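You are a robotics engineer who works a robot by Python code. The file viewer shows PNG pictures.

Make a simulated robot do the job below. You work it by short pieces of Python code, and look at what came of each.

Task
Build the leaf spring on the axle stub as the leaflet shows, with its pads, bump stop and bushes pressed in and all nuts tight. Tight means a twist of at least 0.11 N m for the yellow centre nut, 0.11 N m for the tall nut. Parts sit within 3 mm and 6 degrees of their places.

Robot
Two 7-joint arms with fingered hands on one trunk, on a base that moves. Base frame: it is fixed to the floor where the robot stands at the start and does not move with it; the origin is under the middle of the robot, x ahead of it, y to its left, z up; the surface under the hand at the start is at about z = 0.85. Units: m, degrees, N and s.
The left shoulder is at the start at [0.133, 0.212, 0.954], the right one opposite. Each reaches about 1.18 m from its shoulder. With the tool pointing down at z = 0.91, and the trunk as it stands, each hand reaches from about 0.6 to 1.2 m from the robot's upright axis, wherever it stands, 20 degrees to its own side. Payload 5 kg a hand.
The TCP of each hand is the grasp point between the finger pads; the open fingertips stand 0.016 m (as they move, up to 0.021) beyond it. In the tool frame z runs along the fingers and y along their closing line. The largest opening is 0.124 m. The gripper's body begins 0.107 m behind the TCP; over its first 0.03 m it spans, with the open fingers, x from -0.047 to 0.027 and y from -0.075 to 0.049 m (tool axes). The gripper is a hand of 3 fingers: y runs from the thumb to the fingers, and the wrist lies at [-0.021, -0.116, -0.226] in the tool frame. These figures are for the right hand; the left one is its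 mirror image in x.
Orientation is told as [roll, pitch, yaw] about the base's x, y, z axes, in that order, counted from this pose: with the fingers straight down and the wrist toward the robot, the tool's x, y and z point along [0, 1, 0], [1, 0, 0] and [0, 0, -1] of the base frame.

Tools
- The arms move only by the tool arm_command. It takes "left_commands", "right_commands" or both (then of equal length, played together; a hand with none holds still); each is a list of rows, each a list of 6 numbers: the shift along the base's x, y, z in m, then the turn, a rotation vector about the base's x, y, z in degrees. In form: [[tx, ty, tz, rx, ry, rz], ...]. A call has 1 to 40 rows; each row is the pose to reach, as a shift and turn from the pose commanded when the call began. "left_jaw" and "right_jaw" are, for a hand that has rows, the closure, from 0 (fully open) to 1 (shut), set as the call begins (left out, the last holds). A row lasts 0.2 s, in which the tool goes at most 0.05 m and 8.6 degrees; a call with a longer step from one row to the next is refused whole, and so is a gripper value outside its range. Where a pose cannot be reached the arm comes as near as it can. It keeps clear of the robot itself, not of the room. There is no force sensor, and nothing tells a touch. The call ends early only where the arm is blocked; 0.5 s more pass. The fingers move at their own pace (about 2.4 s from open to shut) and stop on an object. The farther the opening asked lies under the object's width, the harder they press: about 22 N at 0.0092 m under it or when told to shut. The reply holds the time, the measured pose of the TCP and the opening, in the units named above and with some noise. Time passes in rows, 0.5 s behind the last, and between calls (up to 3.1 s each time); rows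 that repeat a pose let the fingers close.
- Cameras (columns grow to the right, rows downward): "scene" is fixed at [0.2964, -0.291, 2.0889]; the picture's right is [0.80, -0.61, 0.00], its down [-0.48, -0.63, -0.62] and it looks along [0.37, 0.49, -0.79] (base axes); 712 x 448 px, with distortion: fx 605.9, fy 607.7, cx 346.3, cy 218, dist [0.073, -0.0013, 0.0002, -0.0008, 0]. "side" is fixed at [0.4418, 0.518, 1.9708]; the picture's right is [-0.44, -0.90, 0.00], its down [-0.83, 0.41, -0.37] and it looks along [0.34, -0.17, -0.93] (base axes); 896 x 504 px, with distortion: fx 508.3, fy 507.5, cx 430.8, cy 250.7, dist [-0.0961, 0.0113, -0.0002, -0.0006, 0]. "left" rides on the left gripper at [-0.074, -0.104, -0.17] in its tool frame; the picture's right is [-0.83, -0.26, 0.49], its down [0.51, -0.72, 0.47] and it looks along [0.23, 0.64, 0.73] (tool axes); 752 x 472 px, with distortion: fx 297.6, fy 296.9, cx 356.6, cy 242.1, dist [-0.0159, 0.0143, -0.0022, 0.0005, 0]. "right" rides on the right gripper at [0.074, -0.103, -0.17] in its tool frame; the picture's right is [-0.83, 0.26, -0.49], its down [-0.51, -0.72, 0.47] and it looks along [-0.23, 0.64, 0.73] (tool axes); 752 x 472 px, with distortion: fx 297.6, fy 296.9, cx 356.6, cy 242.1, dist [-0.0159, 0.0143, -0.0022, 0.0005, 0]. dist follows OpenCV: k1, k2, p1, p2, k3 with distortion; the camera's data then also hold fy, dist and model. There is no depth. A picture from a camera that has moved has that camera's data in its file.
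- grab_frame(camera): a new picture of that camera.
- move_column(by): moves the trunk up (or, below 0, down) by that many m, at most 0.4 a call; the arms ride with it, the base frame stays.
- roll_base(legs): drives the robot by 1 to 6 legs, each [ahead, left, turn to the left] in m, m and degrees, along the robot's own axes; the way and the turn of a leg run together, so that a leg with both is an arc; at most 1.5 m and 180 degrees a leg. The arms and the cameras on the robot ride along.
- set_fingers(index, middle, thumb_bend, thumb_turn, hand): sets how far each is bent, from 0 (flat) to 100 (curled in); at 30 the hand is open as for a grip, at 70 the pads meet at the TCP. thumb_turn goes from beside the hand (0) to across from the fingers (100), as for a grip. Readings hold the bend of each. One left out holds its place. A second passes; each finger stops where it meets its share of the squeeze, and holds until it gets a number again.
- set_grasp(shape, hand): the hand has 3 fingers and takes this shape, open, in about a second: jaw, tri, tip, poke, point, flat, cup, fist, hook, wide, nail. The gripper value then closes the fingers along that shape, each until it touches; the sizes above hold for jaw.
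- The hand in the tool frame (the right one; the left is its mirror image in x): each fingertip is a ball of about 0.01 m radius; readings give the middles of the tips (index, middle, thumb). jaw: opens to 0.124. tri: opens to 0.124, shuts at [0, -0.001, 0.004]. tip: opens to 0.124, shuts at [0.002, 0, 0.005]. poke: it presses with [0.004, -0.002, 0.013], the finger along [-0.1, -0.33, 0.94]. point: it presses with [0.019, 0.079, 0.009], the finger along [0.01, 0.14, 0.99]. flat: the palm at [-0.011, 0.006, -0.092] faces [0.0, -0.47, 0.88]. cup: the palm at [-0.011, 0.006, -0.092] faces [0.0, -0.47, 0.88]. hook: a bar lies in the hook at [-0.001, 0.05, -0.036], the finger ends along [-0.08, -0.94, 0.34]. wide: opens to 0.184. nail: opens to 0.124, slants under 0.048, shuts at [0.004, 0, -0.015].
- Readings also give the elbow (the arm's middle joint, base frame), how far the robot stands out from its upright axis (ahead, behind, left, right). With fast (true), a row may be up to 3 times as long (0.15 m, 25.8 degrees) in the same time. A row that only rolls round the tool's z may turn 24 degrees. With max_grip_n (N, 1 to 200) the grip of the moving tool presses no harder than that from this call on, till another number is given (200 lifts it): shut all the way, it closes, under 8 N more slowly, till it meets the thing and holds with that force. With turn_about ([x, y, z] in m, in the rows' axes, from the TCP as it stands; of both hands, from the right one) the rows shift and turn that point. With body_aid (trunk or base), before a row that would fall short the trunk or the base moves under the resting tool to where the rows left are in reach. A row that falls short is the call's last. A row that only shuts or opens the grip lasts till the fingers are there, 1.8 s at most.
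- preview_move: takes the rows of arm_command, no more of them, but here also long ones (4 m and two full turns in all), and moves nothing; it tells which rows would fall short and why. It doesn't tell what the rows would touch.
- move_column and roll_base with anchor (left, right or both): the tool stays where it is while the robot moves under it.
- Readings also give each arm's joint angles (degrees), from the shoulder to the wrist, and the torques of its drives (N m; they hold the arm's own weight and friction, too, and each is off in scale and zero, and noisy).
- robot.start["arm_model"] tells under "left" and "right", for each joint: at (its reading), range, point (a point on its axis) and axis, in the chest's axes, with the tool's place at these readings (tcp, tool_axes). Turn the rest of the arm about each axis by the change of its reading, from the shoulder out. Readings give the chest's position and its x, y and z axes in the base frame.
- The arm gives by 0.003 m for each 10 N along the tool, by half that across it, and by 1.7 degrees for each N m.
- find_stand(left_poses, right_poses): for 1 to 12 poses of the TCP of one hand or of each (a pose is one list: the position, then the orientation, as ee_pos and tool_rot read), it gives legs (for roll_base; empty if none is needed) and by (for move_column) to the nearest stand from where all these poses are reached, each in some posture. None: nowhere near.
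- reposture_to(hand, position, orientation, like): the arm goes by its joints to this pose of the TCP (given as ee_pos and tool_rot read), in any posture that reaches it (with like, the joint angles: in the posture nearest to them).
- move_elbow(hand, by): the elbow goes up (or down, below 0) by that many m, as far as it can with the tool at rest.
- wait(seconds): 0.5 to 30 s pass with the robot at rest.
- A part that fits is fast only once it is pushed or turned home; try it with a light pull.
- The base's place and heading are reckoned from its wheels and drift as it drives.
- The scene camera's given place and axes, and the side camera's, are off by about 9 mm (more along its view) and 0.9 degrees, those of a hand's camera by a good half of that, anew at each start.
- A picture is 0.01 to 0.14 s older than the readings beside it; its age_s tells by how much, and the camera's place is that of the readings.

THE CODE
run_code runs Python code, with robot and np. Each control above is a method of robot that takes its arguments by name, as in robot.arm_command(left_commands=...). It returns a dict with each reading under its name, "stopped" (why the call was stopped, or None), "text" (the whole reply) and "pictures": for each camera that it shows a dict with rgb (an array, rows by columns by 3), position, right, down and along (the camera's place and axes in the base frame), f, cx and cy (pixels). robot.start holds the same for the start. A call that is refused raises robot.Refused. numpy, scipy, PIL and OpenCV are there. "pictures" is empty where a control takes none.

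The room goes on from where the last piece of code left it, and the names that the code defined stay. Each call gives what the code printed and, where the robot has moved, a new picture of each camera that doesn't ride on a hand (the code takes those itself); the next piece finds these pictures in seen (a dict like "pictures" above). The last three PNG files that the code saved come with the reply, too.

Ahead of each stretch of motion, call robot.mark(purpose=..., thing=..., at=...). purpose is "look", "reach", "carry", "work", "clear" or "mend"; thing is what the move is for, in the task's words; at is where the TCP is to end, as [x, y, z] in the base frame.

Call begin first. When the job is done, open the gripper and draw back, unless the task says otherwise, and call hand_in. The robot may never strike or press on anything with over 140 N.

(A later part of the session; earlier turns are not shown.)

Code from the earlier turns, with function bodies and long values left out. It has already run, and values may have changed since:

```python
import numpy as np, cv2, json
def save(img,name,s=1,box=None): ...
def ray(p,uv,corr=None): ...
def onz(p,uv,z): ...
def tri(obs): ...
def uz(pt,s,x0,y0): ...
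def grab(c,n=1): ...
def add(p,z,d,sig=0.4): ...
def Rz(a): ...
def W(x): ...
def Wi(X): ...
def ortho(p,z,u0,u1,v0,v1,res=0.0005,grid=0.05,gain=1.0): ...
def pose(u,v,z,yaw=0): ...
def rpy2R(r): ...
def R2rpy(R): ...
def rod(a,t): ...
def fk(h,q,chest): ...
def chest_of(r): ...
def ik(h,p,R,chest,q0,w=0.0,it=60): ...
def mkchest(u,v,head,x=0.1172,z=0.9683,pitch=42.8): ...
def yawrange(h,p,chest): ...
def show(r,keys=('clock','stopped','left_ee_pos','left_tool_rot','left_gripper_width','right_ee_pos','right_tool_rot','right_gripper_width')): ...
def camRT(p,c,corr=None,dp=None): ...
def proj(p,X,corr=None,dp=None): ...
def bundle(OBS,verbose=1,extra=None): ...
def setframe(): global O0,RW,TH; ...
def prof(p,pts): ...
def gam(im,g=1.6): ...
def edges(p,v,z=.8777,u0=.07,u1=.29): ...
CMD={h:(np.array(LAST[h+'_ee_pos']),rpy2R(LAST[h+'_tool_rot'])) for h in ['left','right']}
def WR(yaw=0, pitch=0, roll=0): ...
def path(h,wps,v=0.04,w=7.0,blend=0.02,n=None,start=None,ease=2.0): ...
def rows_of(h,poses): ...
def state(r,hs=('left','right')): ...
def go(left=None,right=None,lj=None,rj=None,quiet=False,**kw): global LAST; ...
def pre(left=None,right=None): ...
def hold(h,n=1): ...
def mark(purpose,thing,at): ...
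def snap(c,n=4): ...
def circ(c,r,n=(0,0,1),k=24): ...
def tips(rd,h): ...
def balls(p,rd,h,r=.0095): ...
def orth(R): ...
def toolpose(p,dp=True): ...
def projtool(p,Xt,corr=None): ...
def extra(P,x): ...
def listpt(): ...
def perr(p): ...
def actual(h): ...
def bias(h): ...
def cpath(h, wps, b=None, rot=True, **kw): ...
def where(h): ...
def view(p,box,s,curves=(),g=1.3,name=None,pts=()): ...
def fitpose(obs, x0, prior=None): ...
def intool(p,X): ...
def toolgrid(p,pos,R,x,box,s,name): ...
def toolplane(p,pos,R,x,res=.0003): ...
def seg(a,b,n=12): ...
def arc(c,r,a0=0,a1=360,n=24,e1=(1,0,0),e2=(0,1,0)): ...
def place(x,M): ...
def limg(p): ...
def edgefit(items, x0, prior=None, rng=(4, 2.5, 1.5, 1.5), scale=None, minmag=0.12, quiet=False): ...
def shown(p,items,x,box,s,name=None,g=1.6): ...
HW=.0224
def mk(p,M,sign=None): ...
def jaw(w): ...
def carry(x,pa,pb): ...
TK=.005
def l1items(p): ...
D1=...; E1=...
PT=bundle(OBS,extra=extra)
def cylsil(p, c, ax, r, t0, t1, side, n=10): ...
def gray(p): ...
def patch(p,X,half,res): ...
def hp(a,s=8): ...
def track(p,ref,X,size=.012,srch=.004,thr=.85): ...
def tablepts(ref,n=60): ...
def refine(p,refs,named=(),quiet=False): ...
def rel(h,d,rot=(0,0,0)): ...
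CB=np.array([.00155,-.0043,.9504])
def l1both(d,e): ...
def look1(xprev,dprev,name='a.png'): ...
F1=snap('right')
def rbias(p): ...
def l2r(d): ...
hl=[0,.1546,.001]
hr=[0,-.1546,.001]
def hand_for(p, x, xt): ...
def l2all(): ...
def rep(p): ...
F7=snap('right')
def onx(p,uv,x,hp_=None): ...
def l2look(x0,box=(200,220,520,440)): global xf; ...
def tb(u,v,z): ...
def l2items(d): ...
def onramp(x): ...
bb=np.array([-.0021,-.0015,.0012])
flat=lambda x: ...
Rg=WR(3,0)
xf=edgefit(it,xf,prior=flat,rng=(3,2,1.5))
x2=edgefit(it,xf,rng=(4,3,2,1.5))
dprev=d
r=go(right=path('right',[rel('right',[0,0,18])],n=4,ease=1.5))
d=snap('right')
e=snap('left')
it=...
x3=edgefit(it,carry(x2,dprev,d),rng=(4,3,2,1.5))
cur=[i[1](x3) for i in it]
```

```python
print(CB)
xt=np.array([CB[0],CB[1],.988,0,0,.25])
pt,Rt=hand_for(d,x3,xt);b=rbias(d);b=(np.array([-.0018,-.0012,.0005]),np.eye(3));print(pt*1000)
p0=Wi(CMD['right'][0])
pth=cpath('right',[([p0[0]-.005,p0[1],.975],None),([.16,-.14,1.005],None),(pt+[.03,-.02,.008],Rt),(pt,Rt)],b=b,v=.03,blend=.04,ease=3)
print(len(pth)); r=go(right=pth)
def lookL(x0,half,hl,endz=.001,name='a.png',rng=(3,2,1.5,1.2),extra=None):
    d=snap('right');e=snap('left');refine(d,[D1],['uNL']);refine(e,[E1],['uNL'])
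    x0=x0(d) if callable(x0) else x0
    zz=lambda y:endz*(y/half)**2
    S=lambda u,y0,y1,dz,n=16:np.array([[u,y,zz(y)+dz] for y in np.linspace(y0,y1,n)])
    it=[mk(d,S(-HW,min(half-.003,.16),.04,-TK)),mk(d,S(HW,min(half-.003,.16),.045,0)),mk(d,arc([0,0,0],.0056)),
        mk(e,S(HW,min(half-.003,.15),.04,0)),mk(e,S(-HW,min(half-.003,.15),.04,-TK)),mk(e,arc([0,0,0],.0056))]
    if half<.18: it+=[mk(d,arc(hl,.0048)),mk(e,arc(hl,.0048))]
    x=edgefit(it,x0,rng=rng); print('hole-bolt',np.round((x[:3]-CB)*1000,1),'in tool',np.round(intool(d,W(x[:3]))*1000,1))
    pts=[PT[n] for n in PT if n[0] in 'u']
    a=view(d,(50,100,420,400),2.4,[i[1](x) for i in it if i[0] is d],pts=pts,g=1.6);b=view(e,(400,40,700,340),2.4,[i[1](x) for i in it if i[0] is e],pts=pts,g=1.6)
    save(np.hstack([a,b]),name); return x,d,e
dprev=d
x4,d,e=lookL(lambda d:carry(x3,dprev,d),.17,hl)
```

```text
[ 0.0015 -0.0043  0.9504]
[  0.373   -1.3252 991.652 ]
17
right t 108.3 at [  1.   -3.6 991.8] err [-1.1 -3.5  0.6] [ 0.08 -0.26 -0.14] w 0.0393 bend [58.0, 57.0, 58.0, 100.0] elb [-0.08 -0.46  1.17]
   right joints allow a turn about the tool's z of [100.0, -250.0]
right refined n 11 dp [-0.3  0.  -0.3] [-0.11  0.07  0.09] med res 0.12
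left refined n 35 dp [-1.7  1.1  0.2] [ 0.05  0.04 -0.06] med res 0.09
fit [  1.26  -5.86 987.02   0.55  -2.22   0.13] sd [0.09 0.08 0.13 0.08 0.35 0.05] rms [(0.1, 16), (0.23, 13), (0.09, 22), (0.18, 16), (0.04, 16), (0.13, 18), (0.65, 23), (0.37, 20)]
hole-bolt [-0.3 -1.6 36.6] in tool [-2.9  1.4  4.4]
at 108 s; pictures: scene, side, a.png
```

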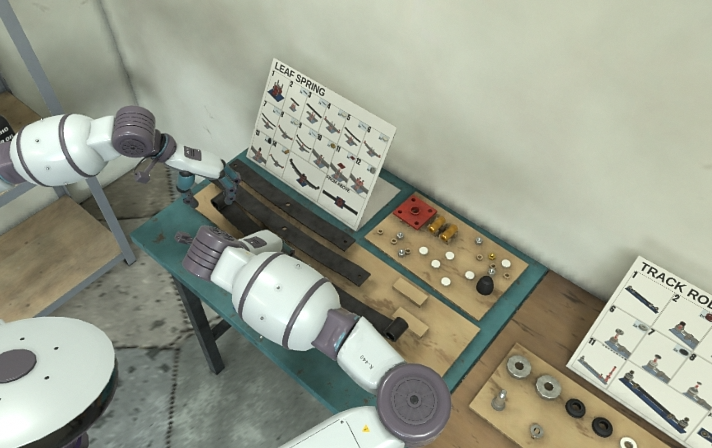

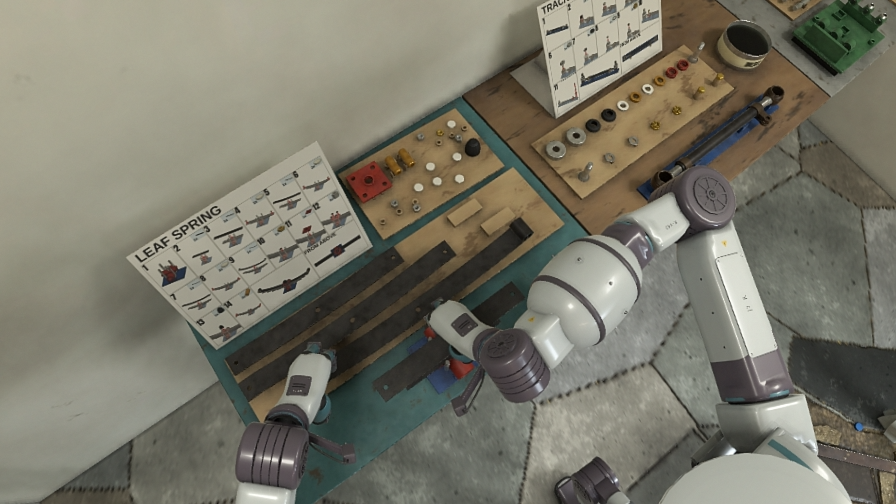

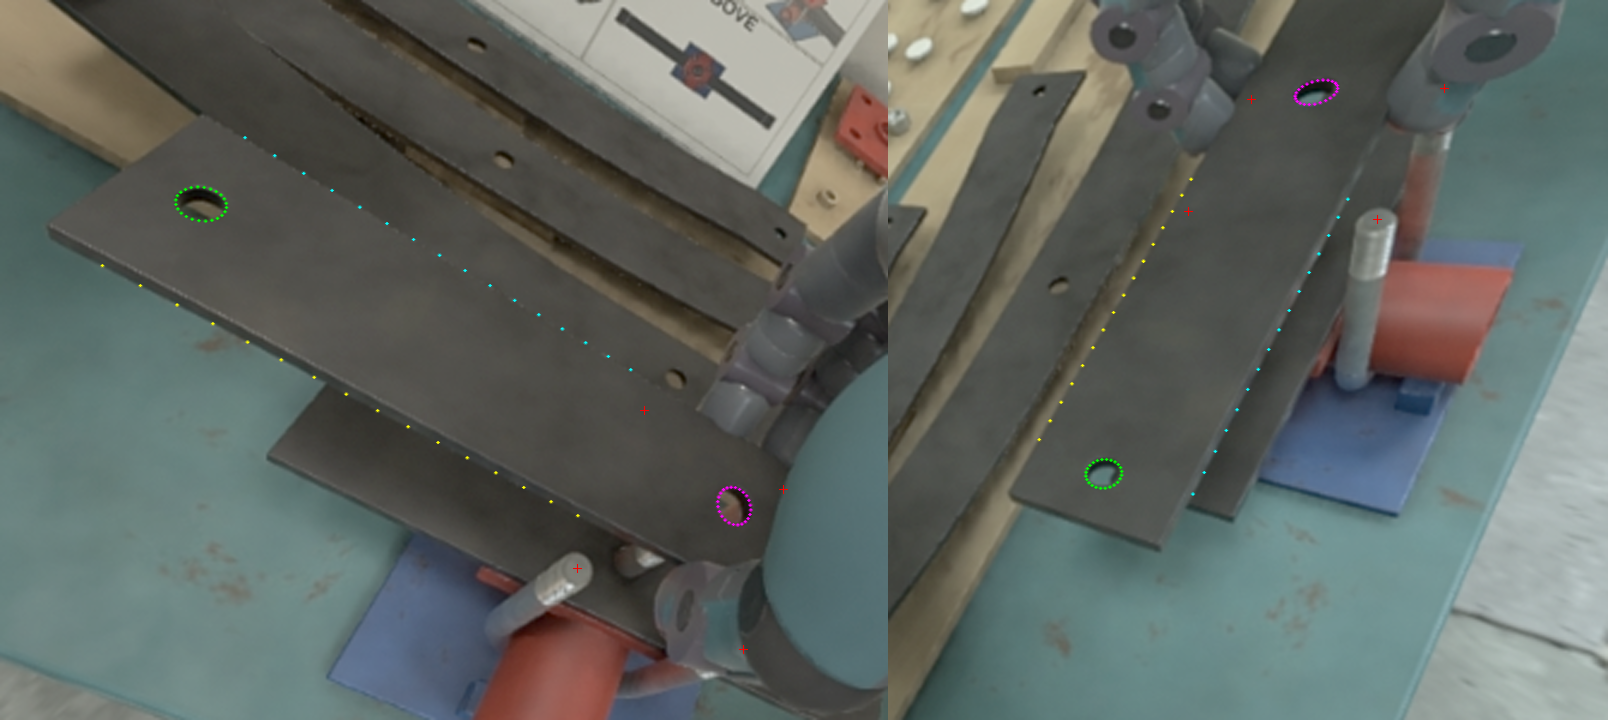

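```python
def step(x,ztop,n=3,gain=1.,rot=(0,0,0),**kw):
    dd=np.r_[(CB[:2]-x[:2])*gain,ztop-x[2]]*1000
    return go(right=path('right',[rel('right',dd,rot)],n=n,ease=1),**kw)
r=step(x4,.971,rot=(-.3,1.0,0.1))
dprev=d;x5,d,e=lookL(lambda d:carry(x4,dprev,d),.17,hl)
```

```text
right t 109.1 at [  0.6  -1.7 976.1] err [-1.9 -3.1  1. ] [ 0.28 -0.26 -0.25] w 0.0393 bend [58.0, 57.0, 58.0, 100.0] elb [-0.09 -0.46  1.16]
   right joints allow a turn about the tool's z of [100.0, -250.0]
right refined n 10 dp [ 0.3  0.2 -1.4] [-0.03  0.01  0.15] med res 0.08
left refined n 32 dp [-1.7  1.   0.1] [ 0.05  0.03 -0.06] med res 0.08
fit [  1.35  -3.44 971.01   0.39  -0.71   0.18] sd [0.09 0.07 0.15 0.09 0.39 0.05] rms [(0.25, 16), (0.3, 16), (0.18, 24), (0.2, 11), (0.07, 16), (0.15, 18), (0.54, 24), (0.22, 18)]
hole-bolt [-0.2  0.9 20.6] in tool [-2.8  1.5  4.5]
at 109 s; pictures: scene, side, a.png
```

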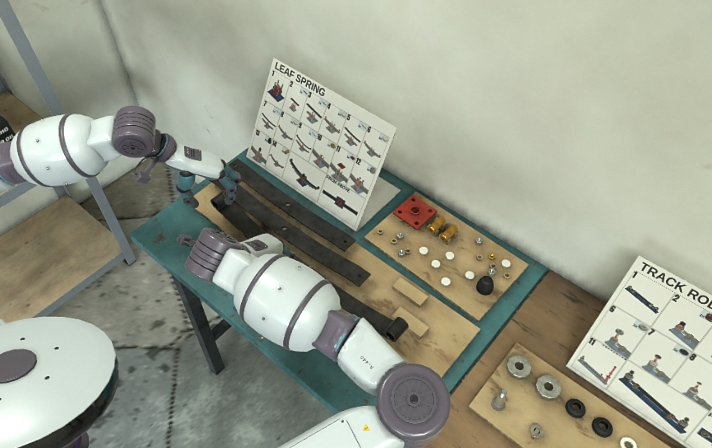

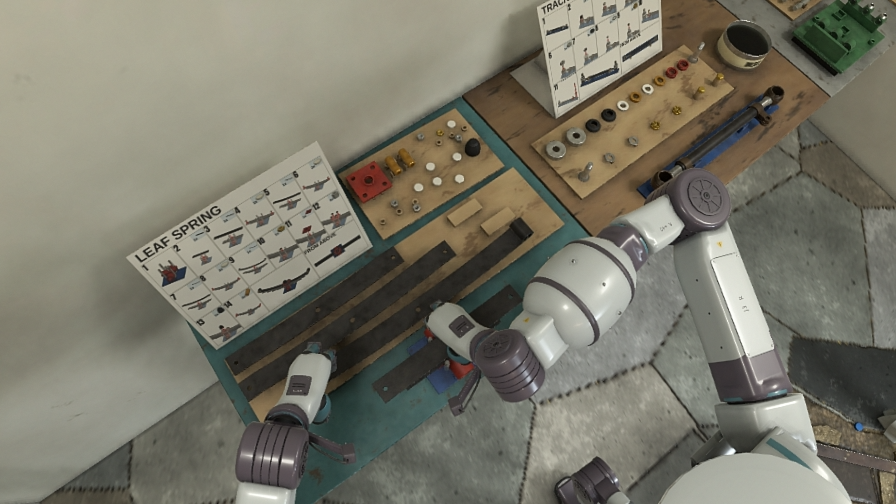

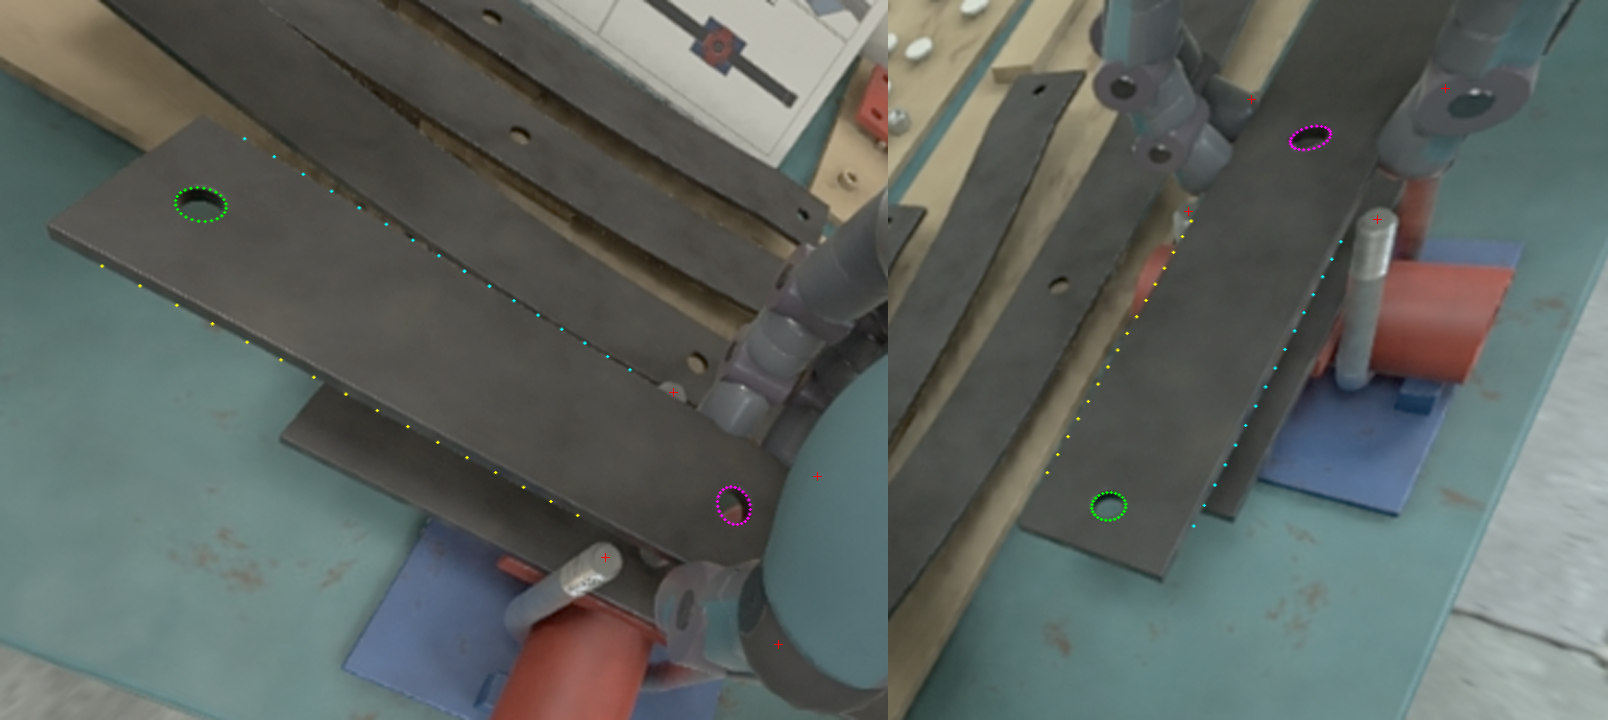

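```python
r=step(x5,.958,gain=.8)
dprev=d;x6,d,e=lookL(lambda d:carry(x5,dprev,d),.17,hl)
```

```text
right t 110.1 at [  1.    0.3 962. ] err [-1.6 -0.5 -0.1] [ 0.09  0.05 -0.14] w 0.0393 bend [58.0, 57.0, 58.0, 100.0] elb [-0.09 -0.46  1.16]
   right joints allow a turn about the tool's z of [100.0, -250.0]
right refined n 7 dp [-0.1  0.5 -0.3] [0.02 0.04 0.12] med res 0.1
left refined n 33 dp [-1.6  0.9  0.2] [ 0.05  0.04 -0.05] med res 0.08
fit [  0.94  -4.   958.56   0.07  -1.26   0.16] sd [0.1  0.09 0.17 0.12 0.42 0.06] rms [(0.16, 16), (0.3, 14), (0.32, 20), (0.1, 16), (0.02, 16), (0.27, 21), (0.62, 24), (0.63, 22)]
hole-bolt [-0.6  0.3  8.2] in tool [-2.8  1.3  4.5]
at 110 s; pictures: scene, side, a.png
```

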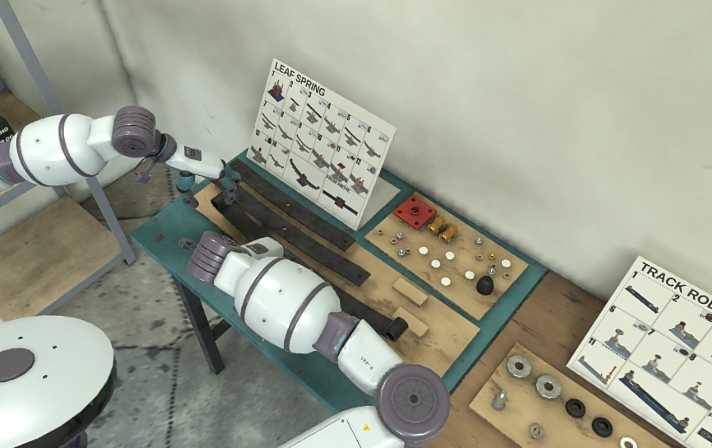

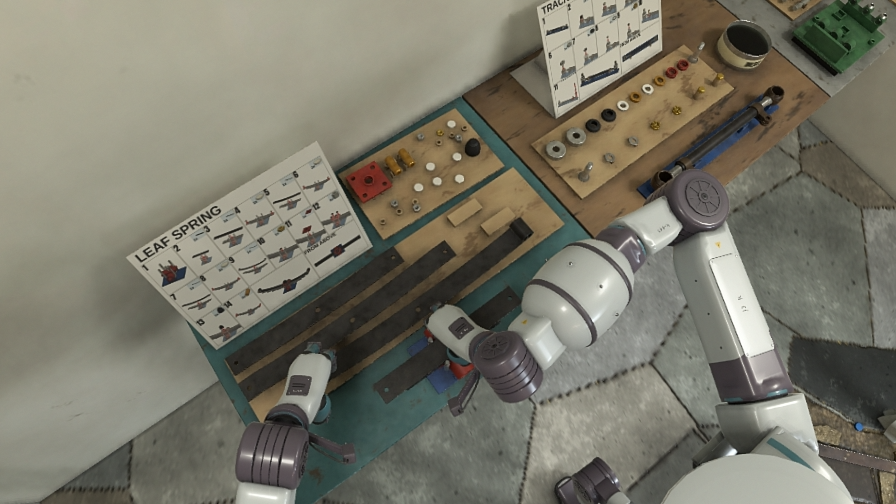

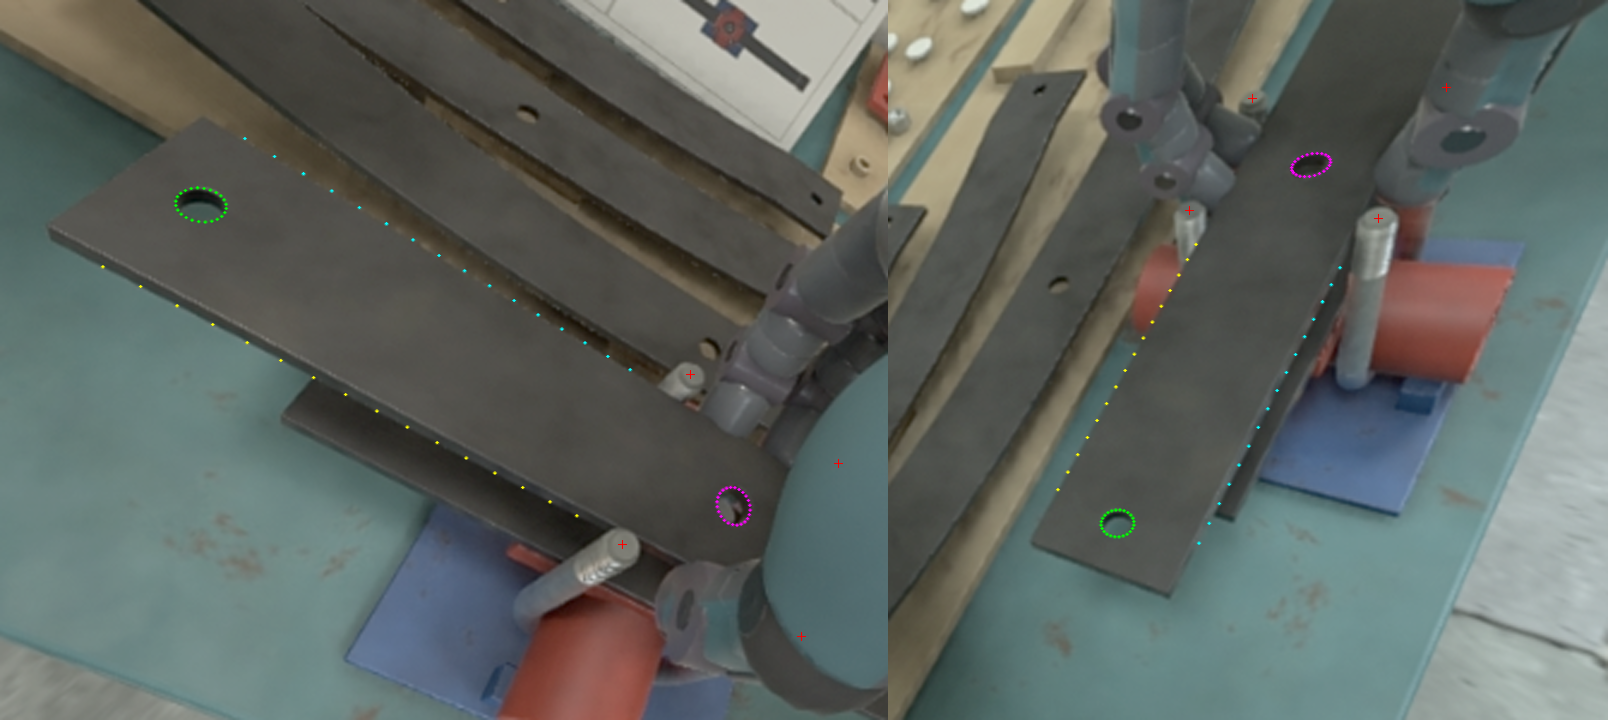

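```python
r=step(x6,.946,gain=1,n=3)
dprev=d;x7,d,e=lookL(lambda d:carry(x6,dprev,d),.17,hl); print(r['right_joint torques'])
```

```text
right t 111.7 at [  1.3  -1.3 950.6] err [-2.  -1.7  1. ] [ 0.09  0.05 -0.14] w 0.0392 bend [58.0, 57.0, 58.0, 100.0] elb [-0.09 -0.46  1.15]
   right joints allow a turn about the tool's z of [100.0, -250.0]
right refined n 6 dp [-0.8  0.2 -1.2] [-0.04  0.11 -0.01] med res 0.09
left refined n 31 dp [ 0.2  1.2 -0.3] [ 0.09 -0.04 -0.05] med res 0.12
fit [  1.21  -3.59 947.83  -0.59   0.17  -0.14] sd [0.12 0.09 0.25 0.13 0.41 0.06] rms [(0.24, 16), (0.19, 16), (0.34, 20), (0.33, 15), (0.14, 16), (0.5, 16), (0.49, 24), (0.37, 24)]
hole-bolt [-0.3  0.7 -2.6] in tool [-2.6  0.5  3.4]
[36.8, 3.95, 23.03, -8.21, -2.46, -0.51, -0.31]
at 112 s; pictures: scene, side, a.png
```

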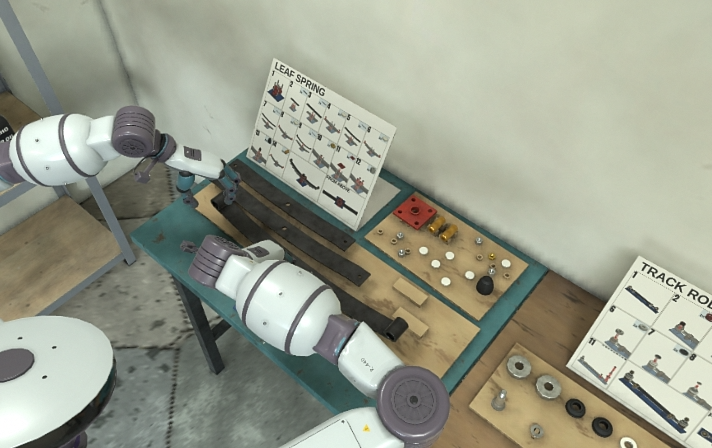

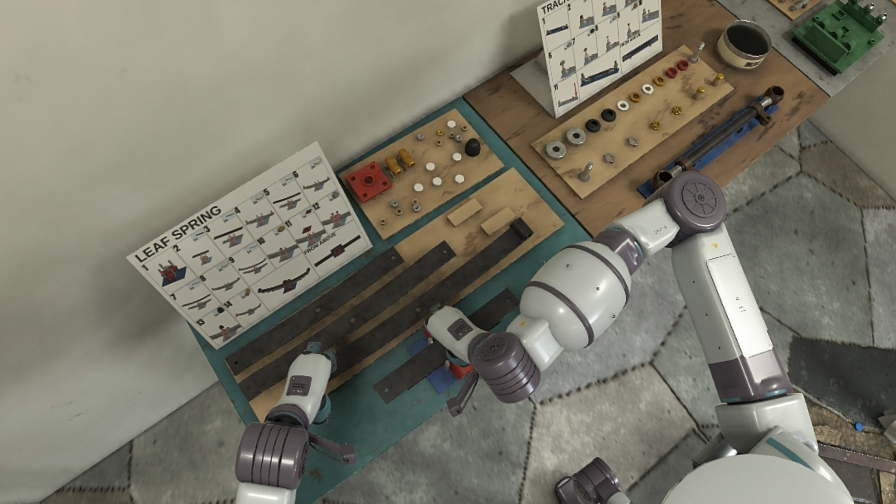

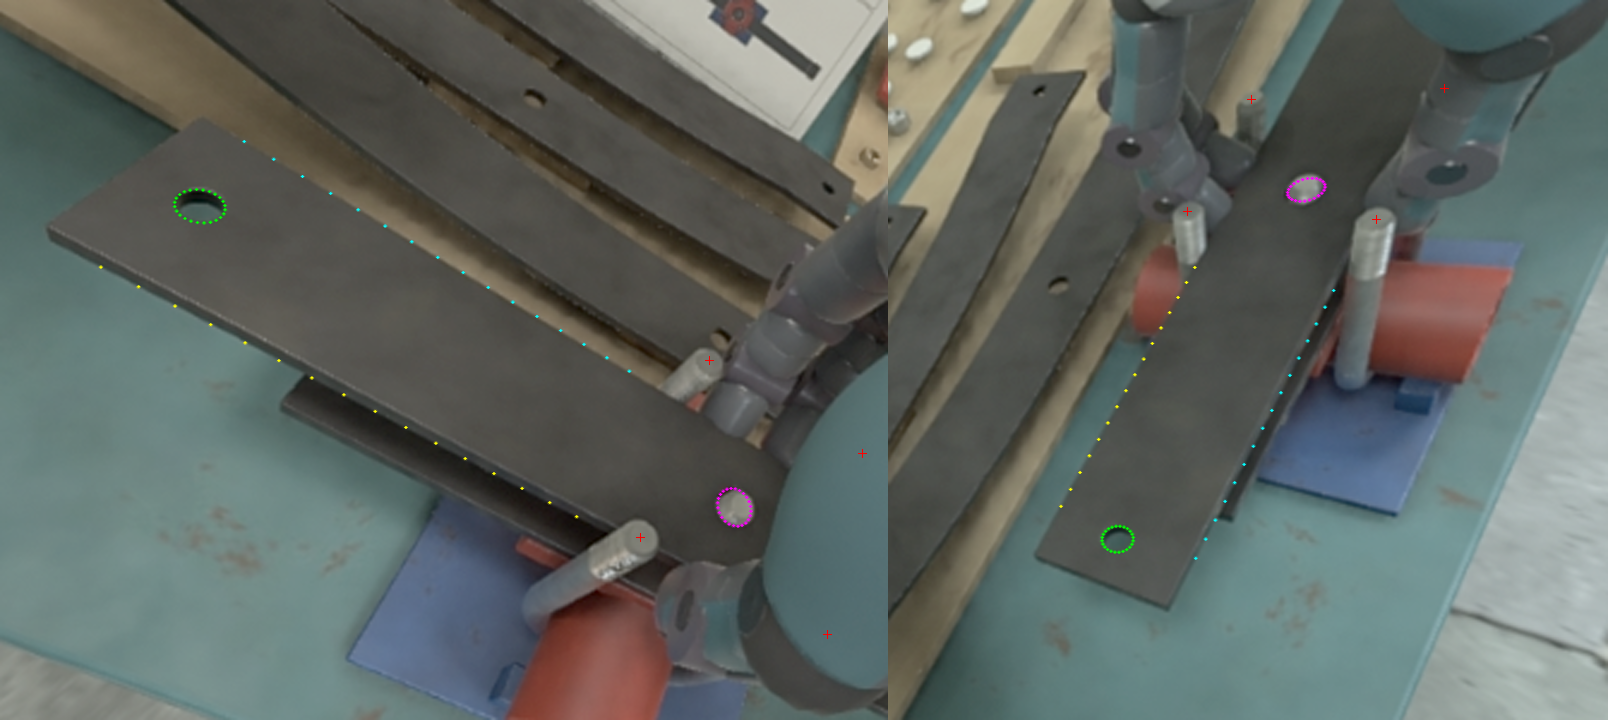

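```python
r=go(right=path('right',[rel('right',[0,-.3,-28.5])],n=5,ease=1.5));print(r['right_joint torques'])
def lookS(x0,half,hl,endz=.001,name='a.png'):
    d=snap('right');e=snap('left');refine(d,[D1],['uNL']);refine(e,[E1],['uNL'])
    x0=x0(d) if callable(x0) else x0
    zz=lambda y:endz*(y/half)**2
    S=lambda u,y0,y1,dz,n=16:np.array([[u,y,zz(y)+dz] for y in np.linspace(y0,y1,n)])
    it=[mk(d,S(HW,min(half-.003,.16),.055,0)),mk(e,S(HW,min(half-.003,.15),.06,0)),mk(d,arc(hl,.0048)),mk(e,arc(hl,.0048))]
    x=edgefit(it,x0,prior=lambda x:[(x[0]-CB[0])/.0004,(x[1]-CB[1])/.0004,x[4]/1.,x[3]/.3],rng=(3,2,1.5)); print('in tool',np.round(intool(d,W(x[:3]))*1000,1))
    pts=[PT[n] for n in PT if n[0] in 'u']
    a=view(d,(50,100,420,400),2.4,[i[1](x) for i in it if i[0] is d],pts=pts,g=1.6);b=view(e,(400,40,700,340),2.4,[i[1](x) for i in it if i[0] is e],pts=pts,g=1.6)
    save(np.hstack([a,b]),name); return x,d,e
dprev=d;x8,d,e=lookS(lambda d:carry(x7,dprev,d),.17,hl)
```

```text
right t 113.0 at [  2.2  -1.  925. ] err [-1.  -1.1  3.9] [-0.02 -0.25 -0.14] w 0.0393 bend [58.0, 58.0, 58.0, 100.0] elb [-0.09 -0.46  1.14]
   right joints allow a turn about the tool's z of [80.0, -250.0]
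[31.69, 3.01, 18.1, -6.06, -1.07, -0.26, -0.33]
right refined n 3 dp [-0.4 -0.3 -0.2] [-0.03  0.03 -0.  ] med res 0.11
left refined n 30 dp [ 0.3  1.3 -0.3] [ 0.08 -0.04 -0.05] med res 0.11
fit [  1.68  -3.57 919.08   0.13  -4.34  -0.57] sd [0.35 0.08 0.69 0.25 0.79 0.13] rms [(0.09, 16), (0.08, 16), (0.38, 22), (0.15, 24)]
in tool [-2.2  1.   6.1]
at 113 s; pictures: scene, side, a.png
```

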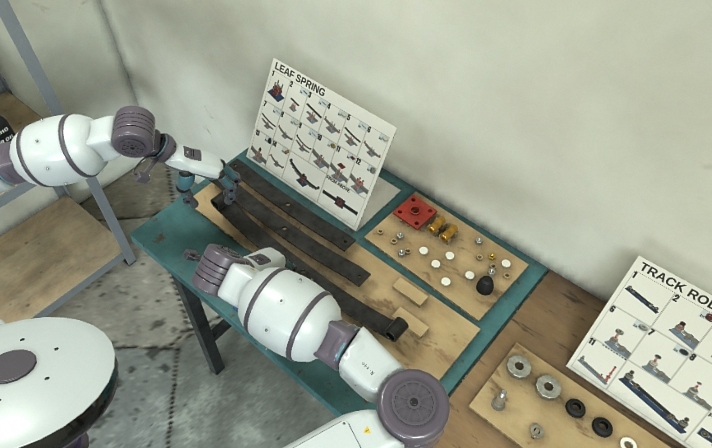

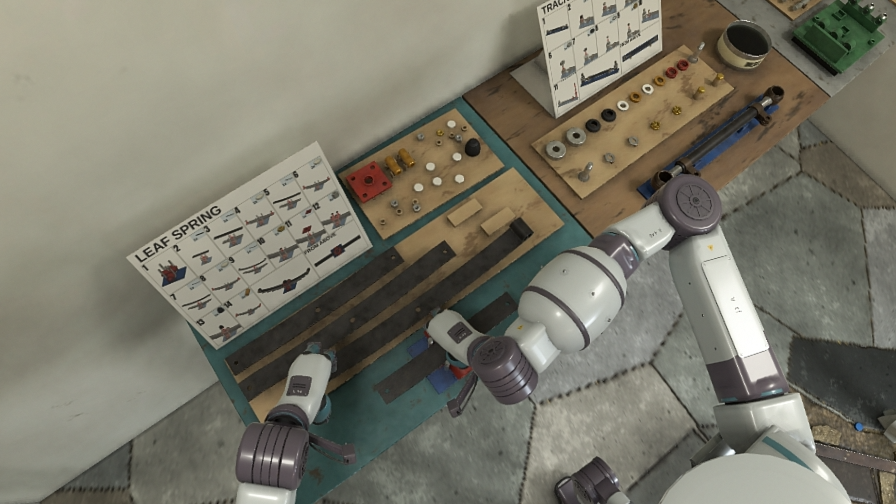

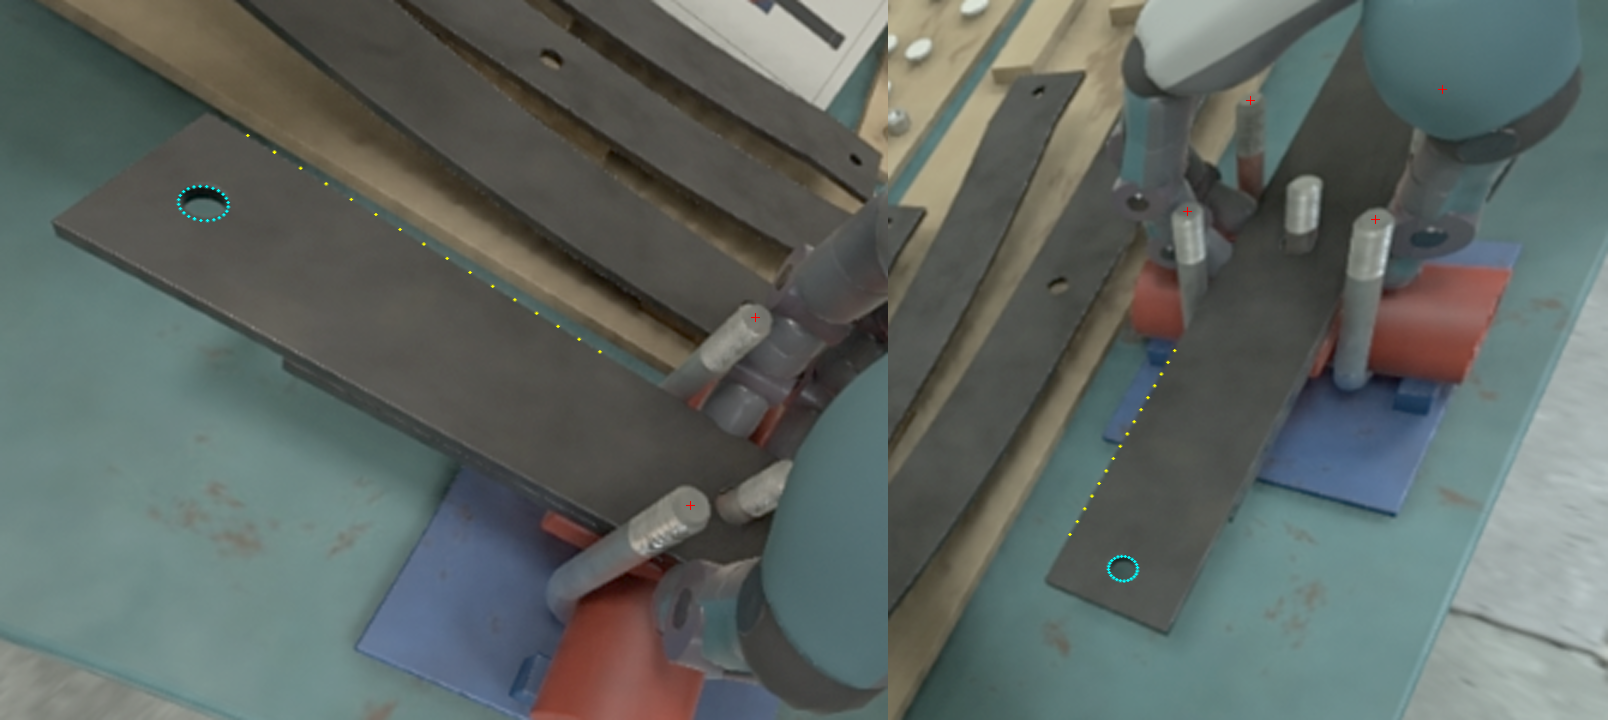

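```python
mark('clear','second leaf',[.01,-.01,1.0])
r=go(right=path('right',[rel('right',[0,0,1.5],(0,0,.7))],n=1),quiet=True)
r=go(right=hold('right',1),rj=jaw(.058),quiet=True)
r=go(right=path('right',[rel('right',[0,0,62]),rel('right',[25,-15,85])],v=.025,blend=.012,ease=1.5))
d=snap('right');e=snap('left');refine(d,[D1],['uNL']);refine(e,[E1],['uNL'])
x0=np.r_[CB[:2],.9195,0,0,.1]
zz=lambda y:.001*(y/.17)**2
S=lambda u,y0,y1,dz,n=16:np.array([[u,y,zz(y)+dz] for y in np.linspace(y0,y1,n)])
it=[mk(d,S(HW,.16,.055,0)),mk(e,S(HW,.15,.06,0)),mk(d,arc(hl,.0048)),mk(e,arc(hl,.0048)),mk(e,arc(hr,.0048)),mk(e,S(HW,-.16,-.08,0))]
XL2=edgefit(it,x0,prior=lambda x:[(x[0]-CB[0])/.0004,(x[1]-CB[1])/.0004,x[4]/.3,x[3]/.3],rng=(3,2,1.5))
print(Wi(place(XL2,hl))*1000,Wi(place(XL2,hr))*1000)
save(view(d,(0,0,752,472),1.7,[i[1](XL2) for i in it],g=1.5),'a.png');save(view(e,(400,0,700,340),3,[i[1](XL2) for i in it],g=1.6),'b.png')
```

```text
right t 116.5 at [  26.6  -15.7 1006.5] err [-1.6 -0.8 -1.1] [ 0.09 -0.15 -0.24] w 0.0582 bend [51.0, 51.0, 51.0, 100.0] elb [-0.09 -0.48  1.18]
   right joints allow a turn about the tool's z of [110.0, -240.0]
right refined n 6 dp [-1.1  0.1  0.2] [-0.08  0.06  0.04] med res 0.09
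left refined n 36 dp [ 0.3  1.3 -0.3] [ 0.08 -0.03 -0.06] med res 0.12
fit [  4.04  -3.63 919.57  -0.08   0.07   0.35] sd [0.15 0.09 0.2  0.07 0.31 0.06] rms [(0.57, 16), (0.45, 16), (0.49, 24), (0.12, 24), (0.3, 12), (0.41, 9)]
[  3.0833 150.9697 920.3594] [   4.9891 -158.2242  920.7798]
at 117 s; pictures: scene, side, a.png, b.png
```

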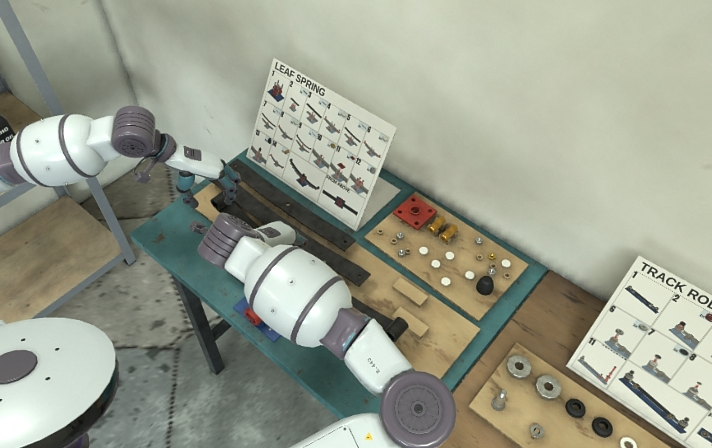

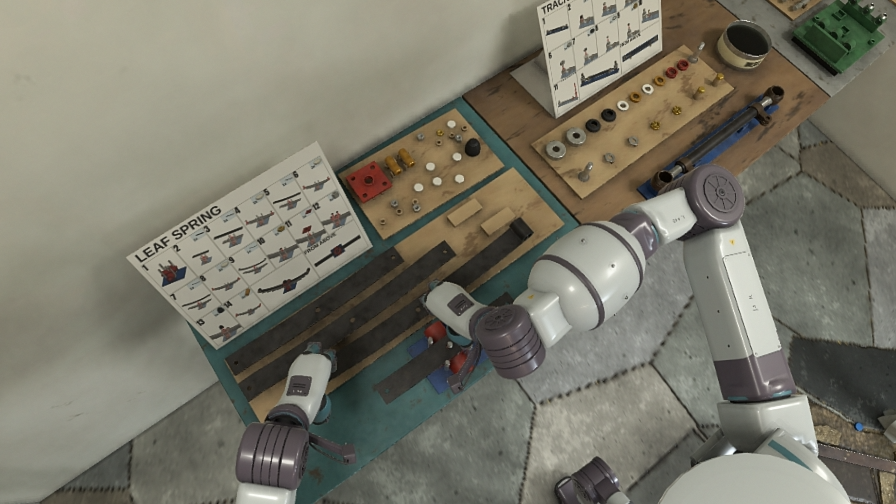

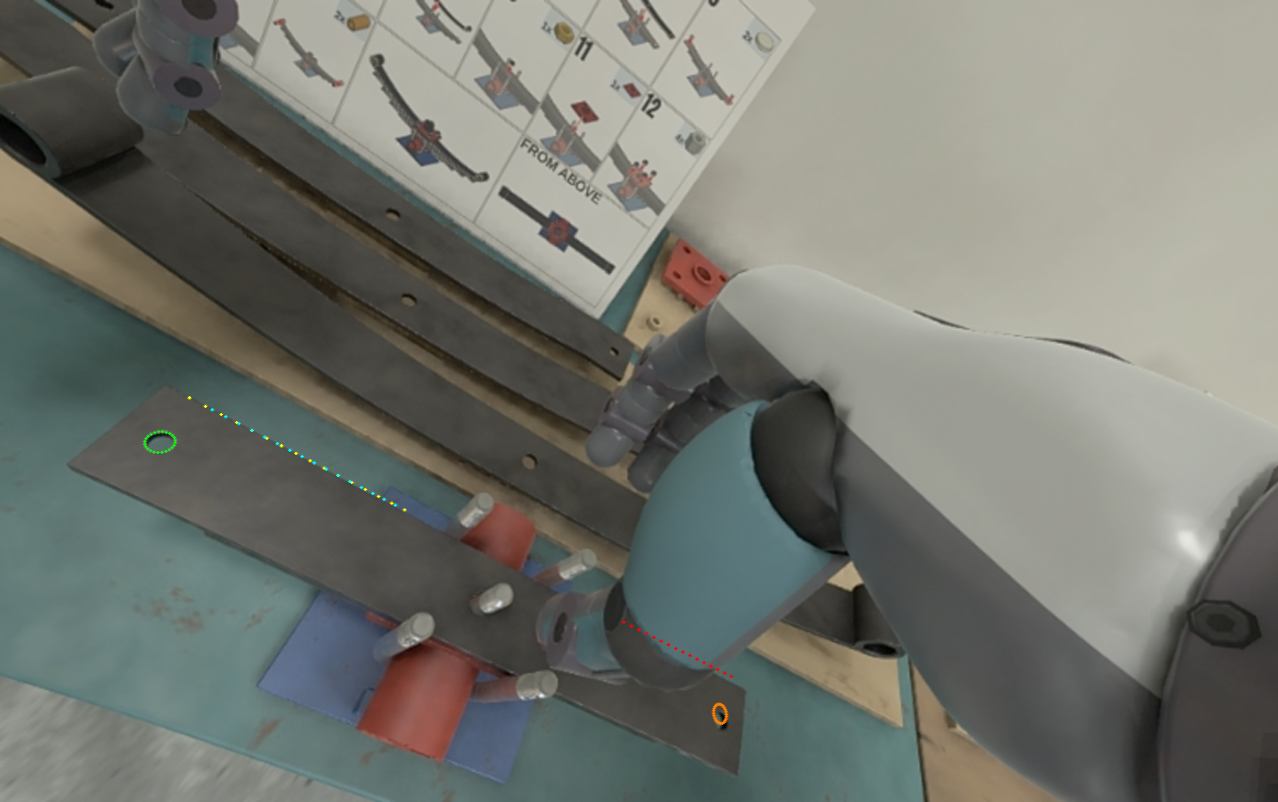

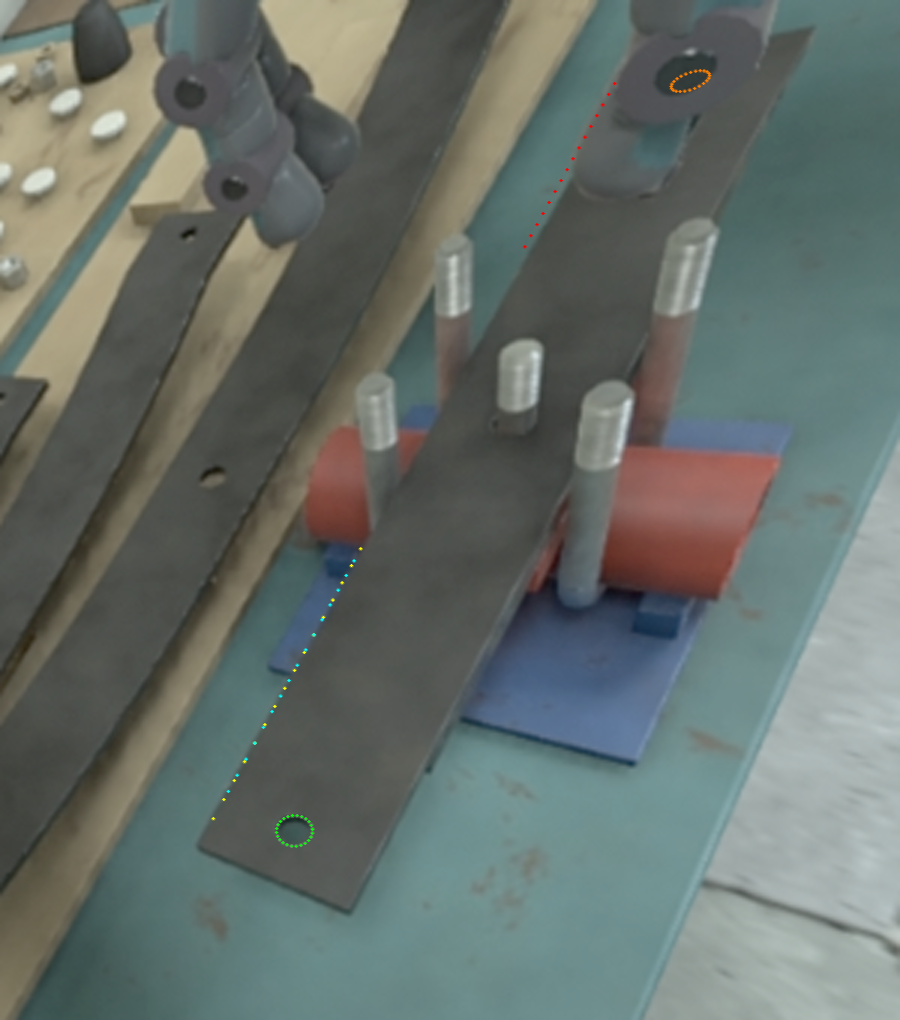

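```python
d=snap('right',10);e=snap('left',10);refine(d,[D1],['uNL']);refine(e,[E1],['uNL'])
it=[mk(d,S(HW,.16,.055,0)),mk(e,S(HW,.15,.06,0)),mk(d,arc(hl,.0048)),mk(e,arc(hl,.0048)),mk(d,arc(hr,.0048)),mk(d,S(-HW,-.16,-.09,-TK))]
XL2=edgefit(it,x0,prior=lambda x:[(x[0]-CB[0])/.0004,(x[1]-CB[1])/.0004,x[4]/.3,x[3]/.3],rng=(3,2,1.5))
print(Wi(place(XL2,hl))*1000,Wi(place(XL2,hr))*1000)
a=view(d,(75,245,115,275),12,[i[1](XL2) for i in it],g=1.6);b=view(d,(405,405,445,435),12,[i[1](XL2) for i in it],g=1.6);c=view(e,(478,262,518,292),12,[i[1](XL2) for i in it],g=1.6)
a2=view(d,(430,8,470,38),12,g=1.2);b2=view(e,(400,25,440,55),12,g=1.2);c2=view(d,(390,68,430,98),12,g=1.2)
save(np.vstack([np.hstack([a,b,c]),np.hstack([a2,b2,c2])]),'a.png')
save(view(e,(0,0,752,472),1.7,g=1.4),'b.png')
```

```text
right refined n 7 dp [-1.1  0.1  0.3] [-0.1   0.06  0.04] med res 0.09
left refined n 34 dp [ 0.3  1.3 -0.3] [ 0.08 -0.03 -0.07] med res 0.08
fit [  2.53  -3.58 920.56  -0.32  -0.21  -0.24] sd [0.08 0.11 0.22 0.08 0.5  0.03] rms [(0.19, 16), (0.32, 15), (0.5, 24), (0.18, 24), (0.34, 20), (0.16, 14)]
[  3.1867 151.0267 920.7087] [   1.8756 -158.1658  922.4116]
at 117 s; pictures: a.png, b.png
```

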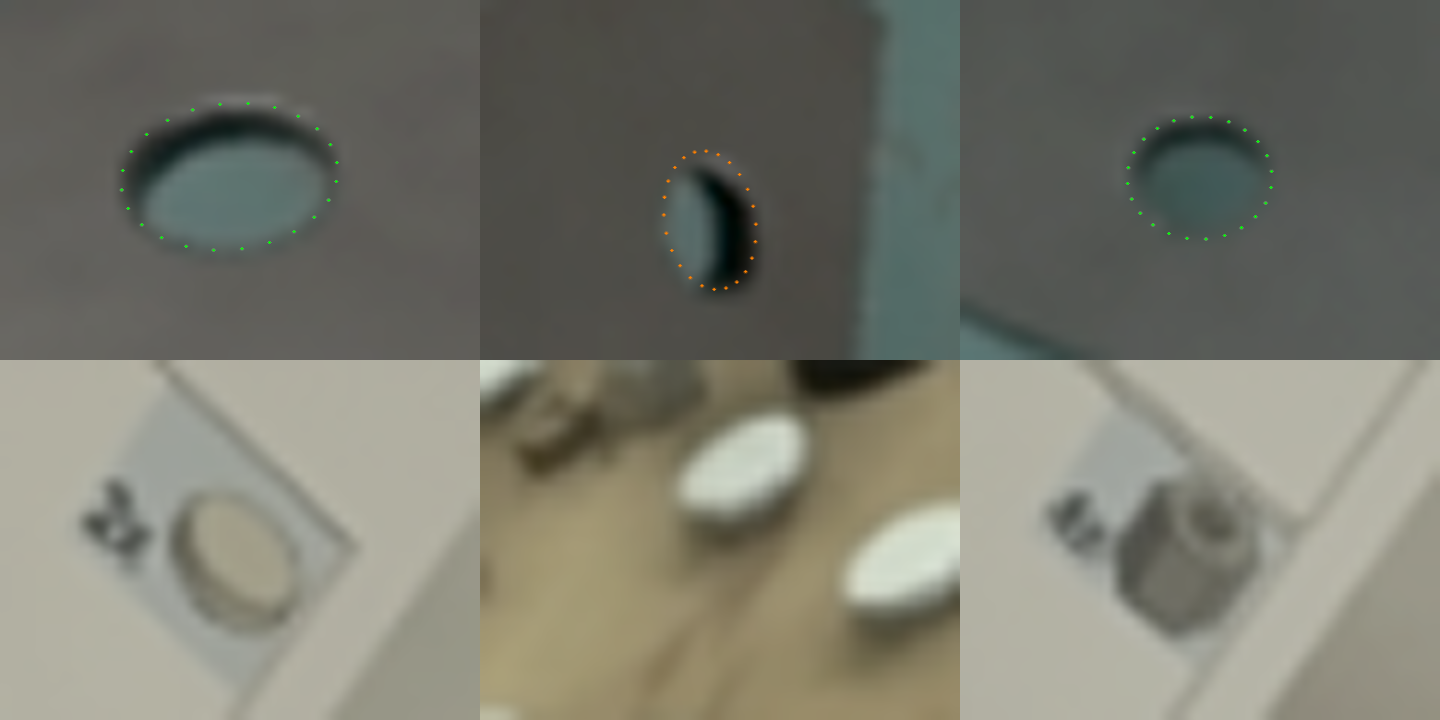

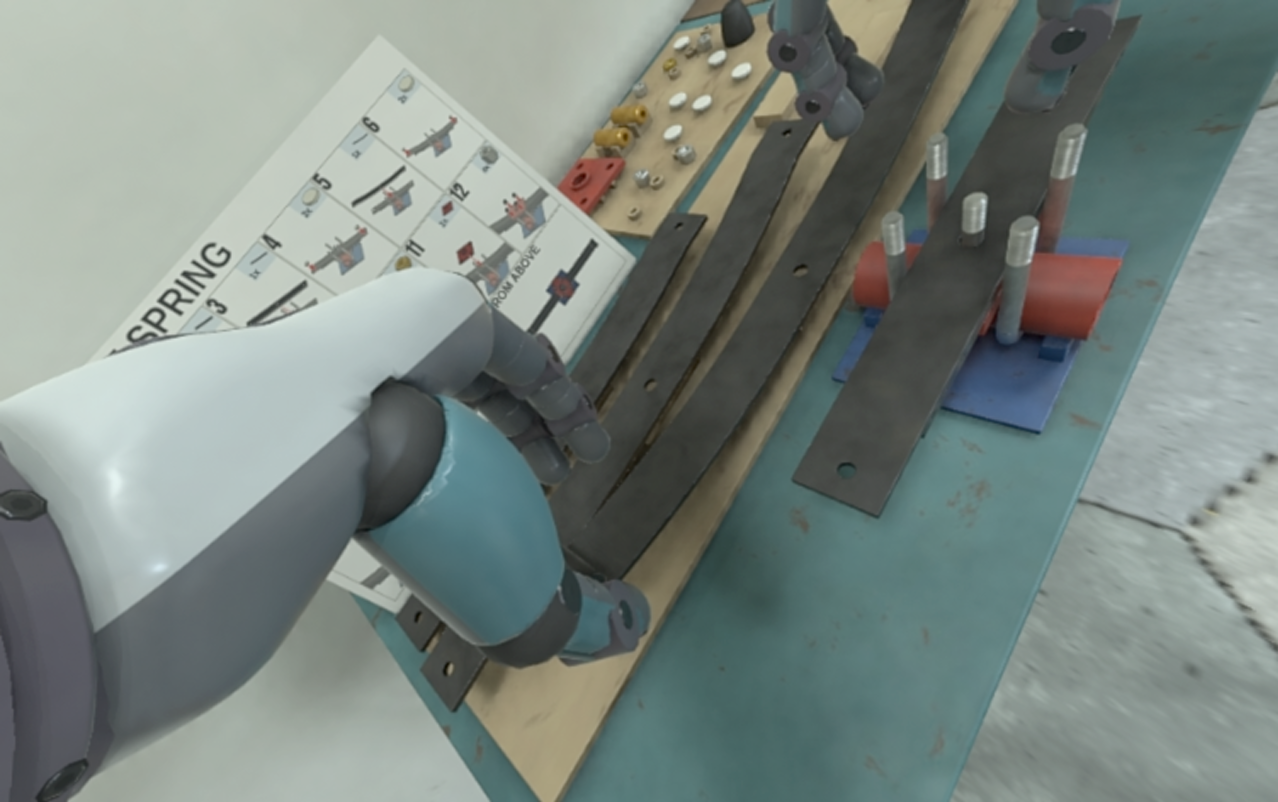

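```python
print({k:np.round(Wi(v)*1000,1) for k,v in PT.items() if k.startswith('pad')})
P4=Wi(PT['pad4'])
mark('reach','white pad',[P4[0],P4[1],.87])
r=robot.set_grasp(shape='nail',hand='right');LAST=r;print(r['right_fingertips'],r['right_gripper_width'],r['right_bend'])
Rp=WR(15,0)
b=(np.array([-.0018,-.0012,.0008]),np.eye(3))
pr=cpath('right',[([.20,-.18,1.0],None),([P4[0]-.01,P4[1]+.008,.95],Rp),([P4[0],P4[1],.905],Rp)],b=b,v=.04,blend=.04,ease=2.5)
pl=path('left',[rel('left',[0,95,0])],n=len(pr)-4)
r=go(right=pr,left=pl,rj=jaw(.033));print(r['right_fingertips'])
d=snap('right',6);e=snap('left',6);refine(d,[F1,F7],['pad1','r1','ph3','ph4'])
save(view(d,(200,150,520,440),3.5,balls(d,d['rd'],'right')+[circ(PT['pad4'],.011)],g=1.4),'a.png');save(view(e,(300,0,700,300),3,g=1.6),'b.png')
```

```text
{'pad1': array([ 367.3, -185.8,  863.5]), 'pad2': array([ 398.1, -244.8,  863.4]), 'pad3': array([ 353.9, -232.8,  863.3]), 'pad4': array([ 327.6, -281.9,  863.5]), 'pad5': array([ 381.5, -315.4,  863.4]), 'pad6': array([ 470.1, -364.3,  863.4])}
[[-0.0007, 0.0708, 0.0022], [-0.013, -0.0041, -0.0544], [-0.0002, -0.0719, 0.0016]] 0.1194 [30.0, 92.0, 18.0, 97.0]
left t 120.7 at [  59.3  336.  1011.1] err [-0.7  1.   1.1] [-0.02  0.14  0.24] w 0.0597 bend [51.0, 51.0, 50.0, 100.0] elb [-0.4   0.61  1.12]
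right t 120.7 at [ 329.6 -283.7  904.8] err [ 0.2 -3.   0.6] [ 0.    0.   -0.16] w 0.0413 bend [71.0, 93.0, 48.0, 100.0] elb [-0.15 -0.57  1.09]
   left joints allow a turn about the tool's z of [170.0, -170.0]
   right joints allow a turn about the tool's z of [140.0, -90.0]
[[0.0033, 0.0253, -0.0145], [-0.0132, -0.0036, -0.0574], [0.0034, -0.0299, -0.0148]]
right refined n 6 dp [ 0.1 -1.2 -0.7] [-0.11 -0.01 -0.01] med res 0.13
at 121 s; pictures: scene, side, a.png, b.png
```

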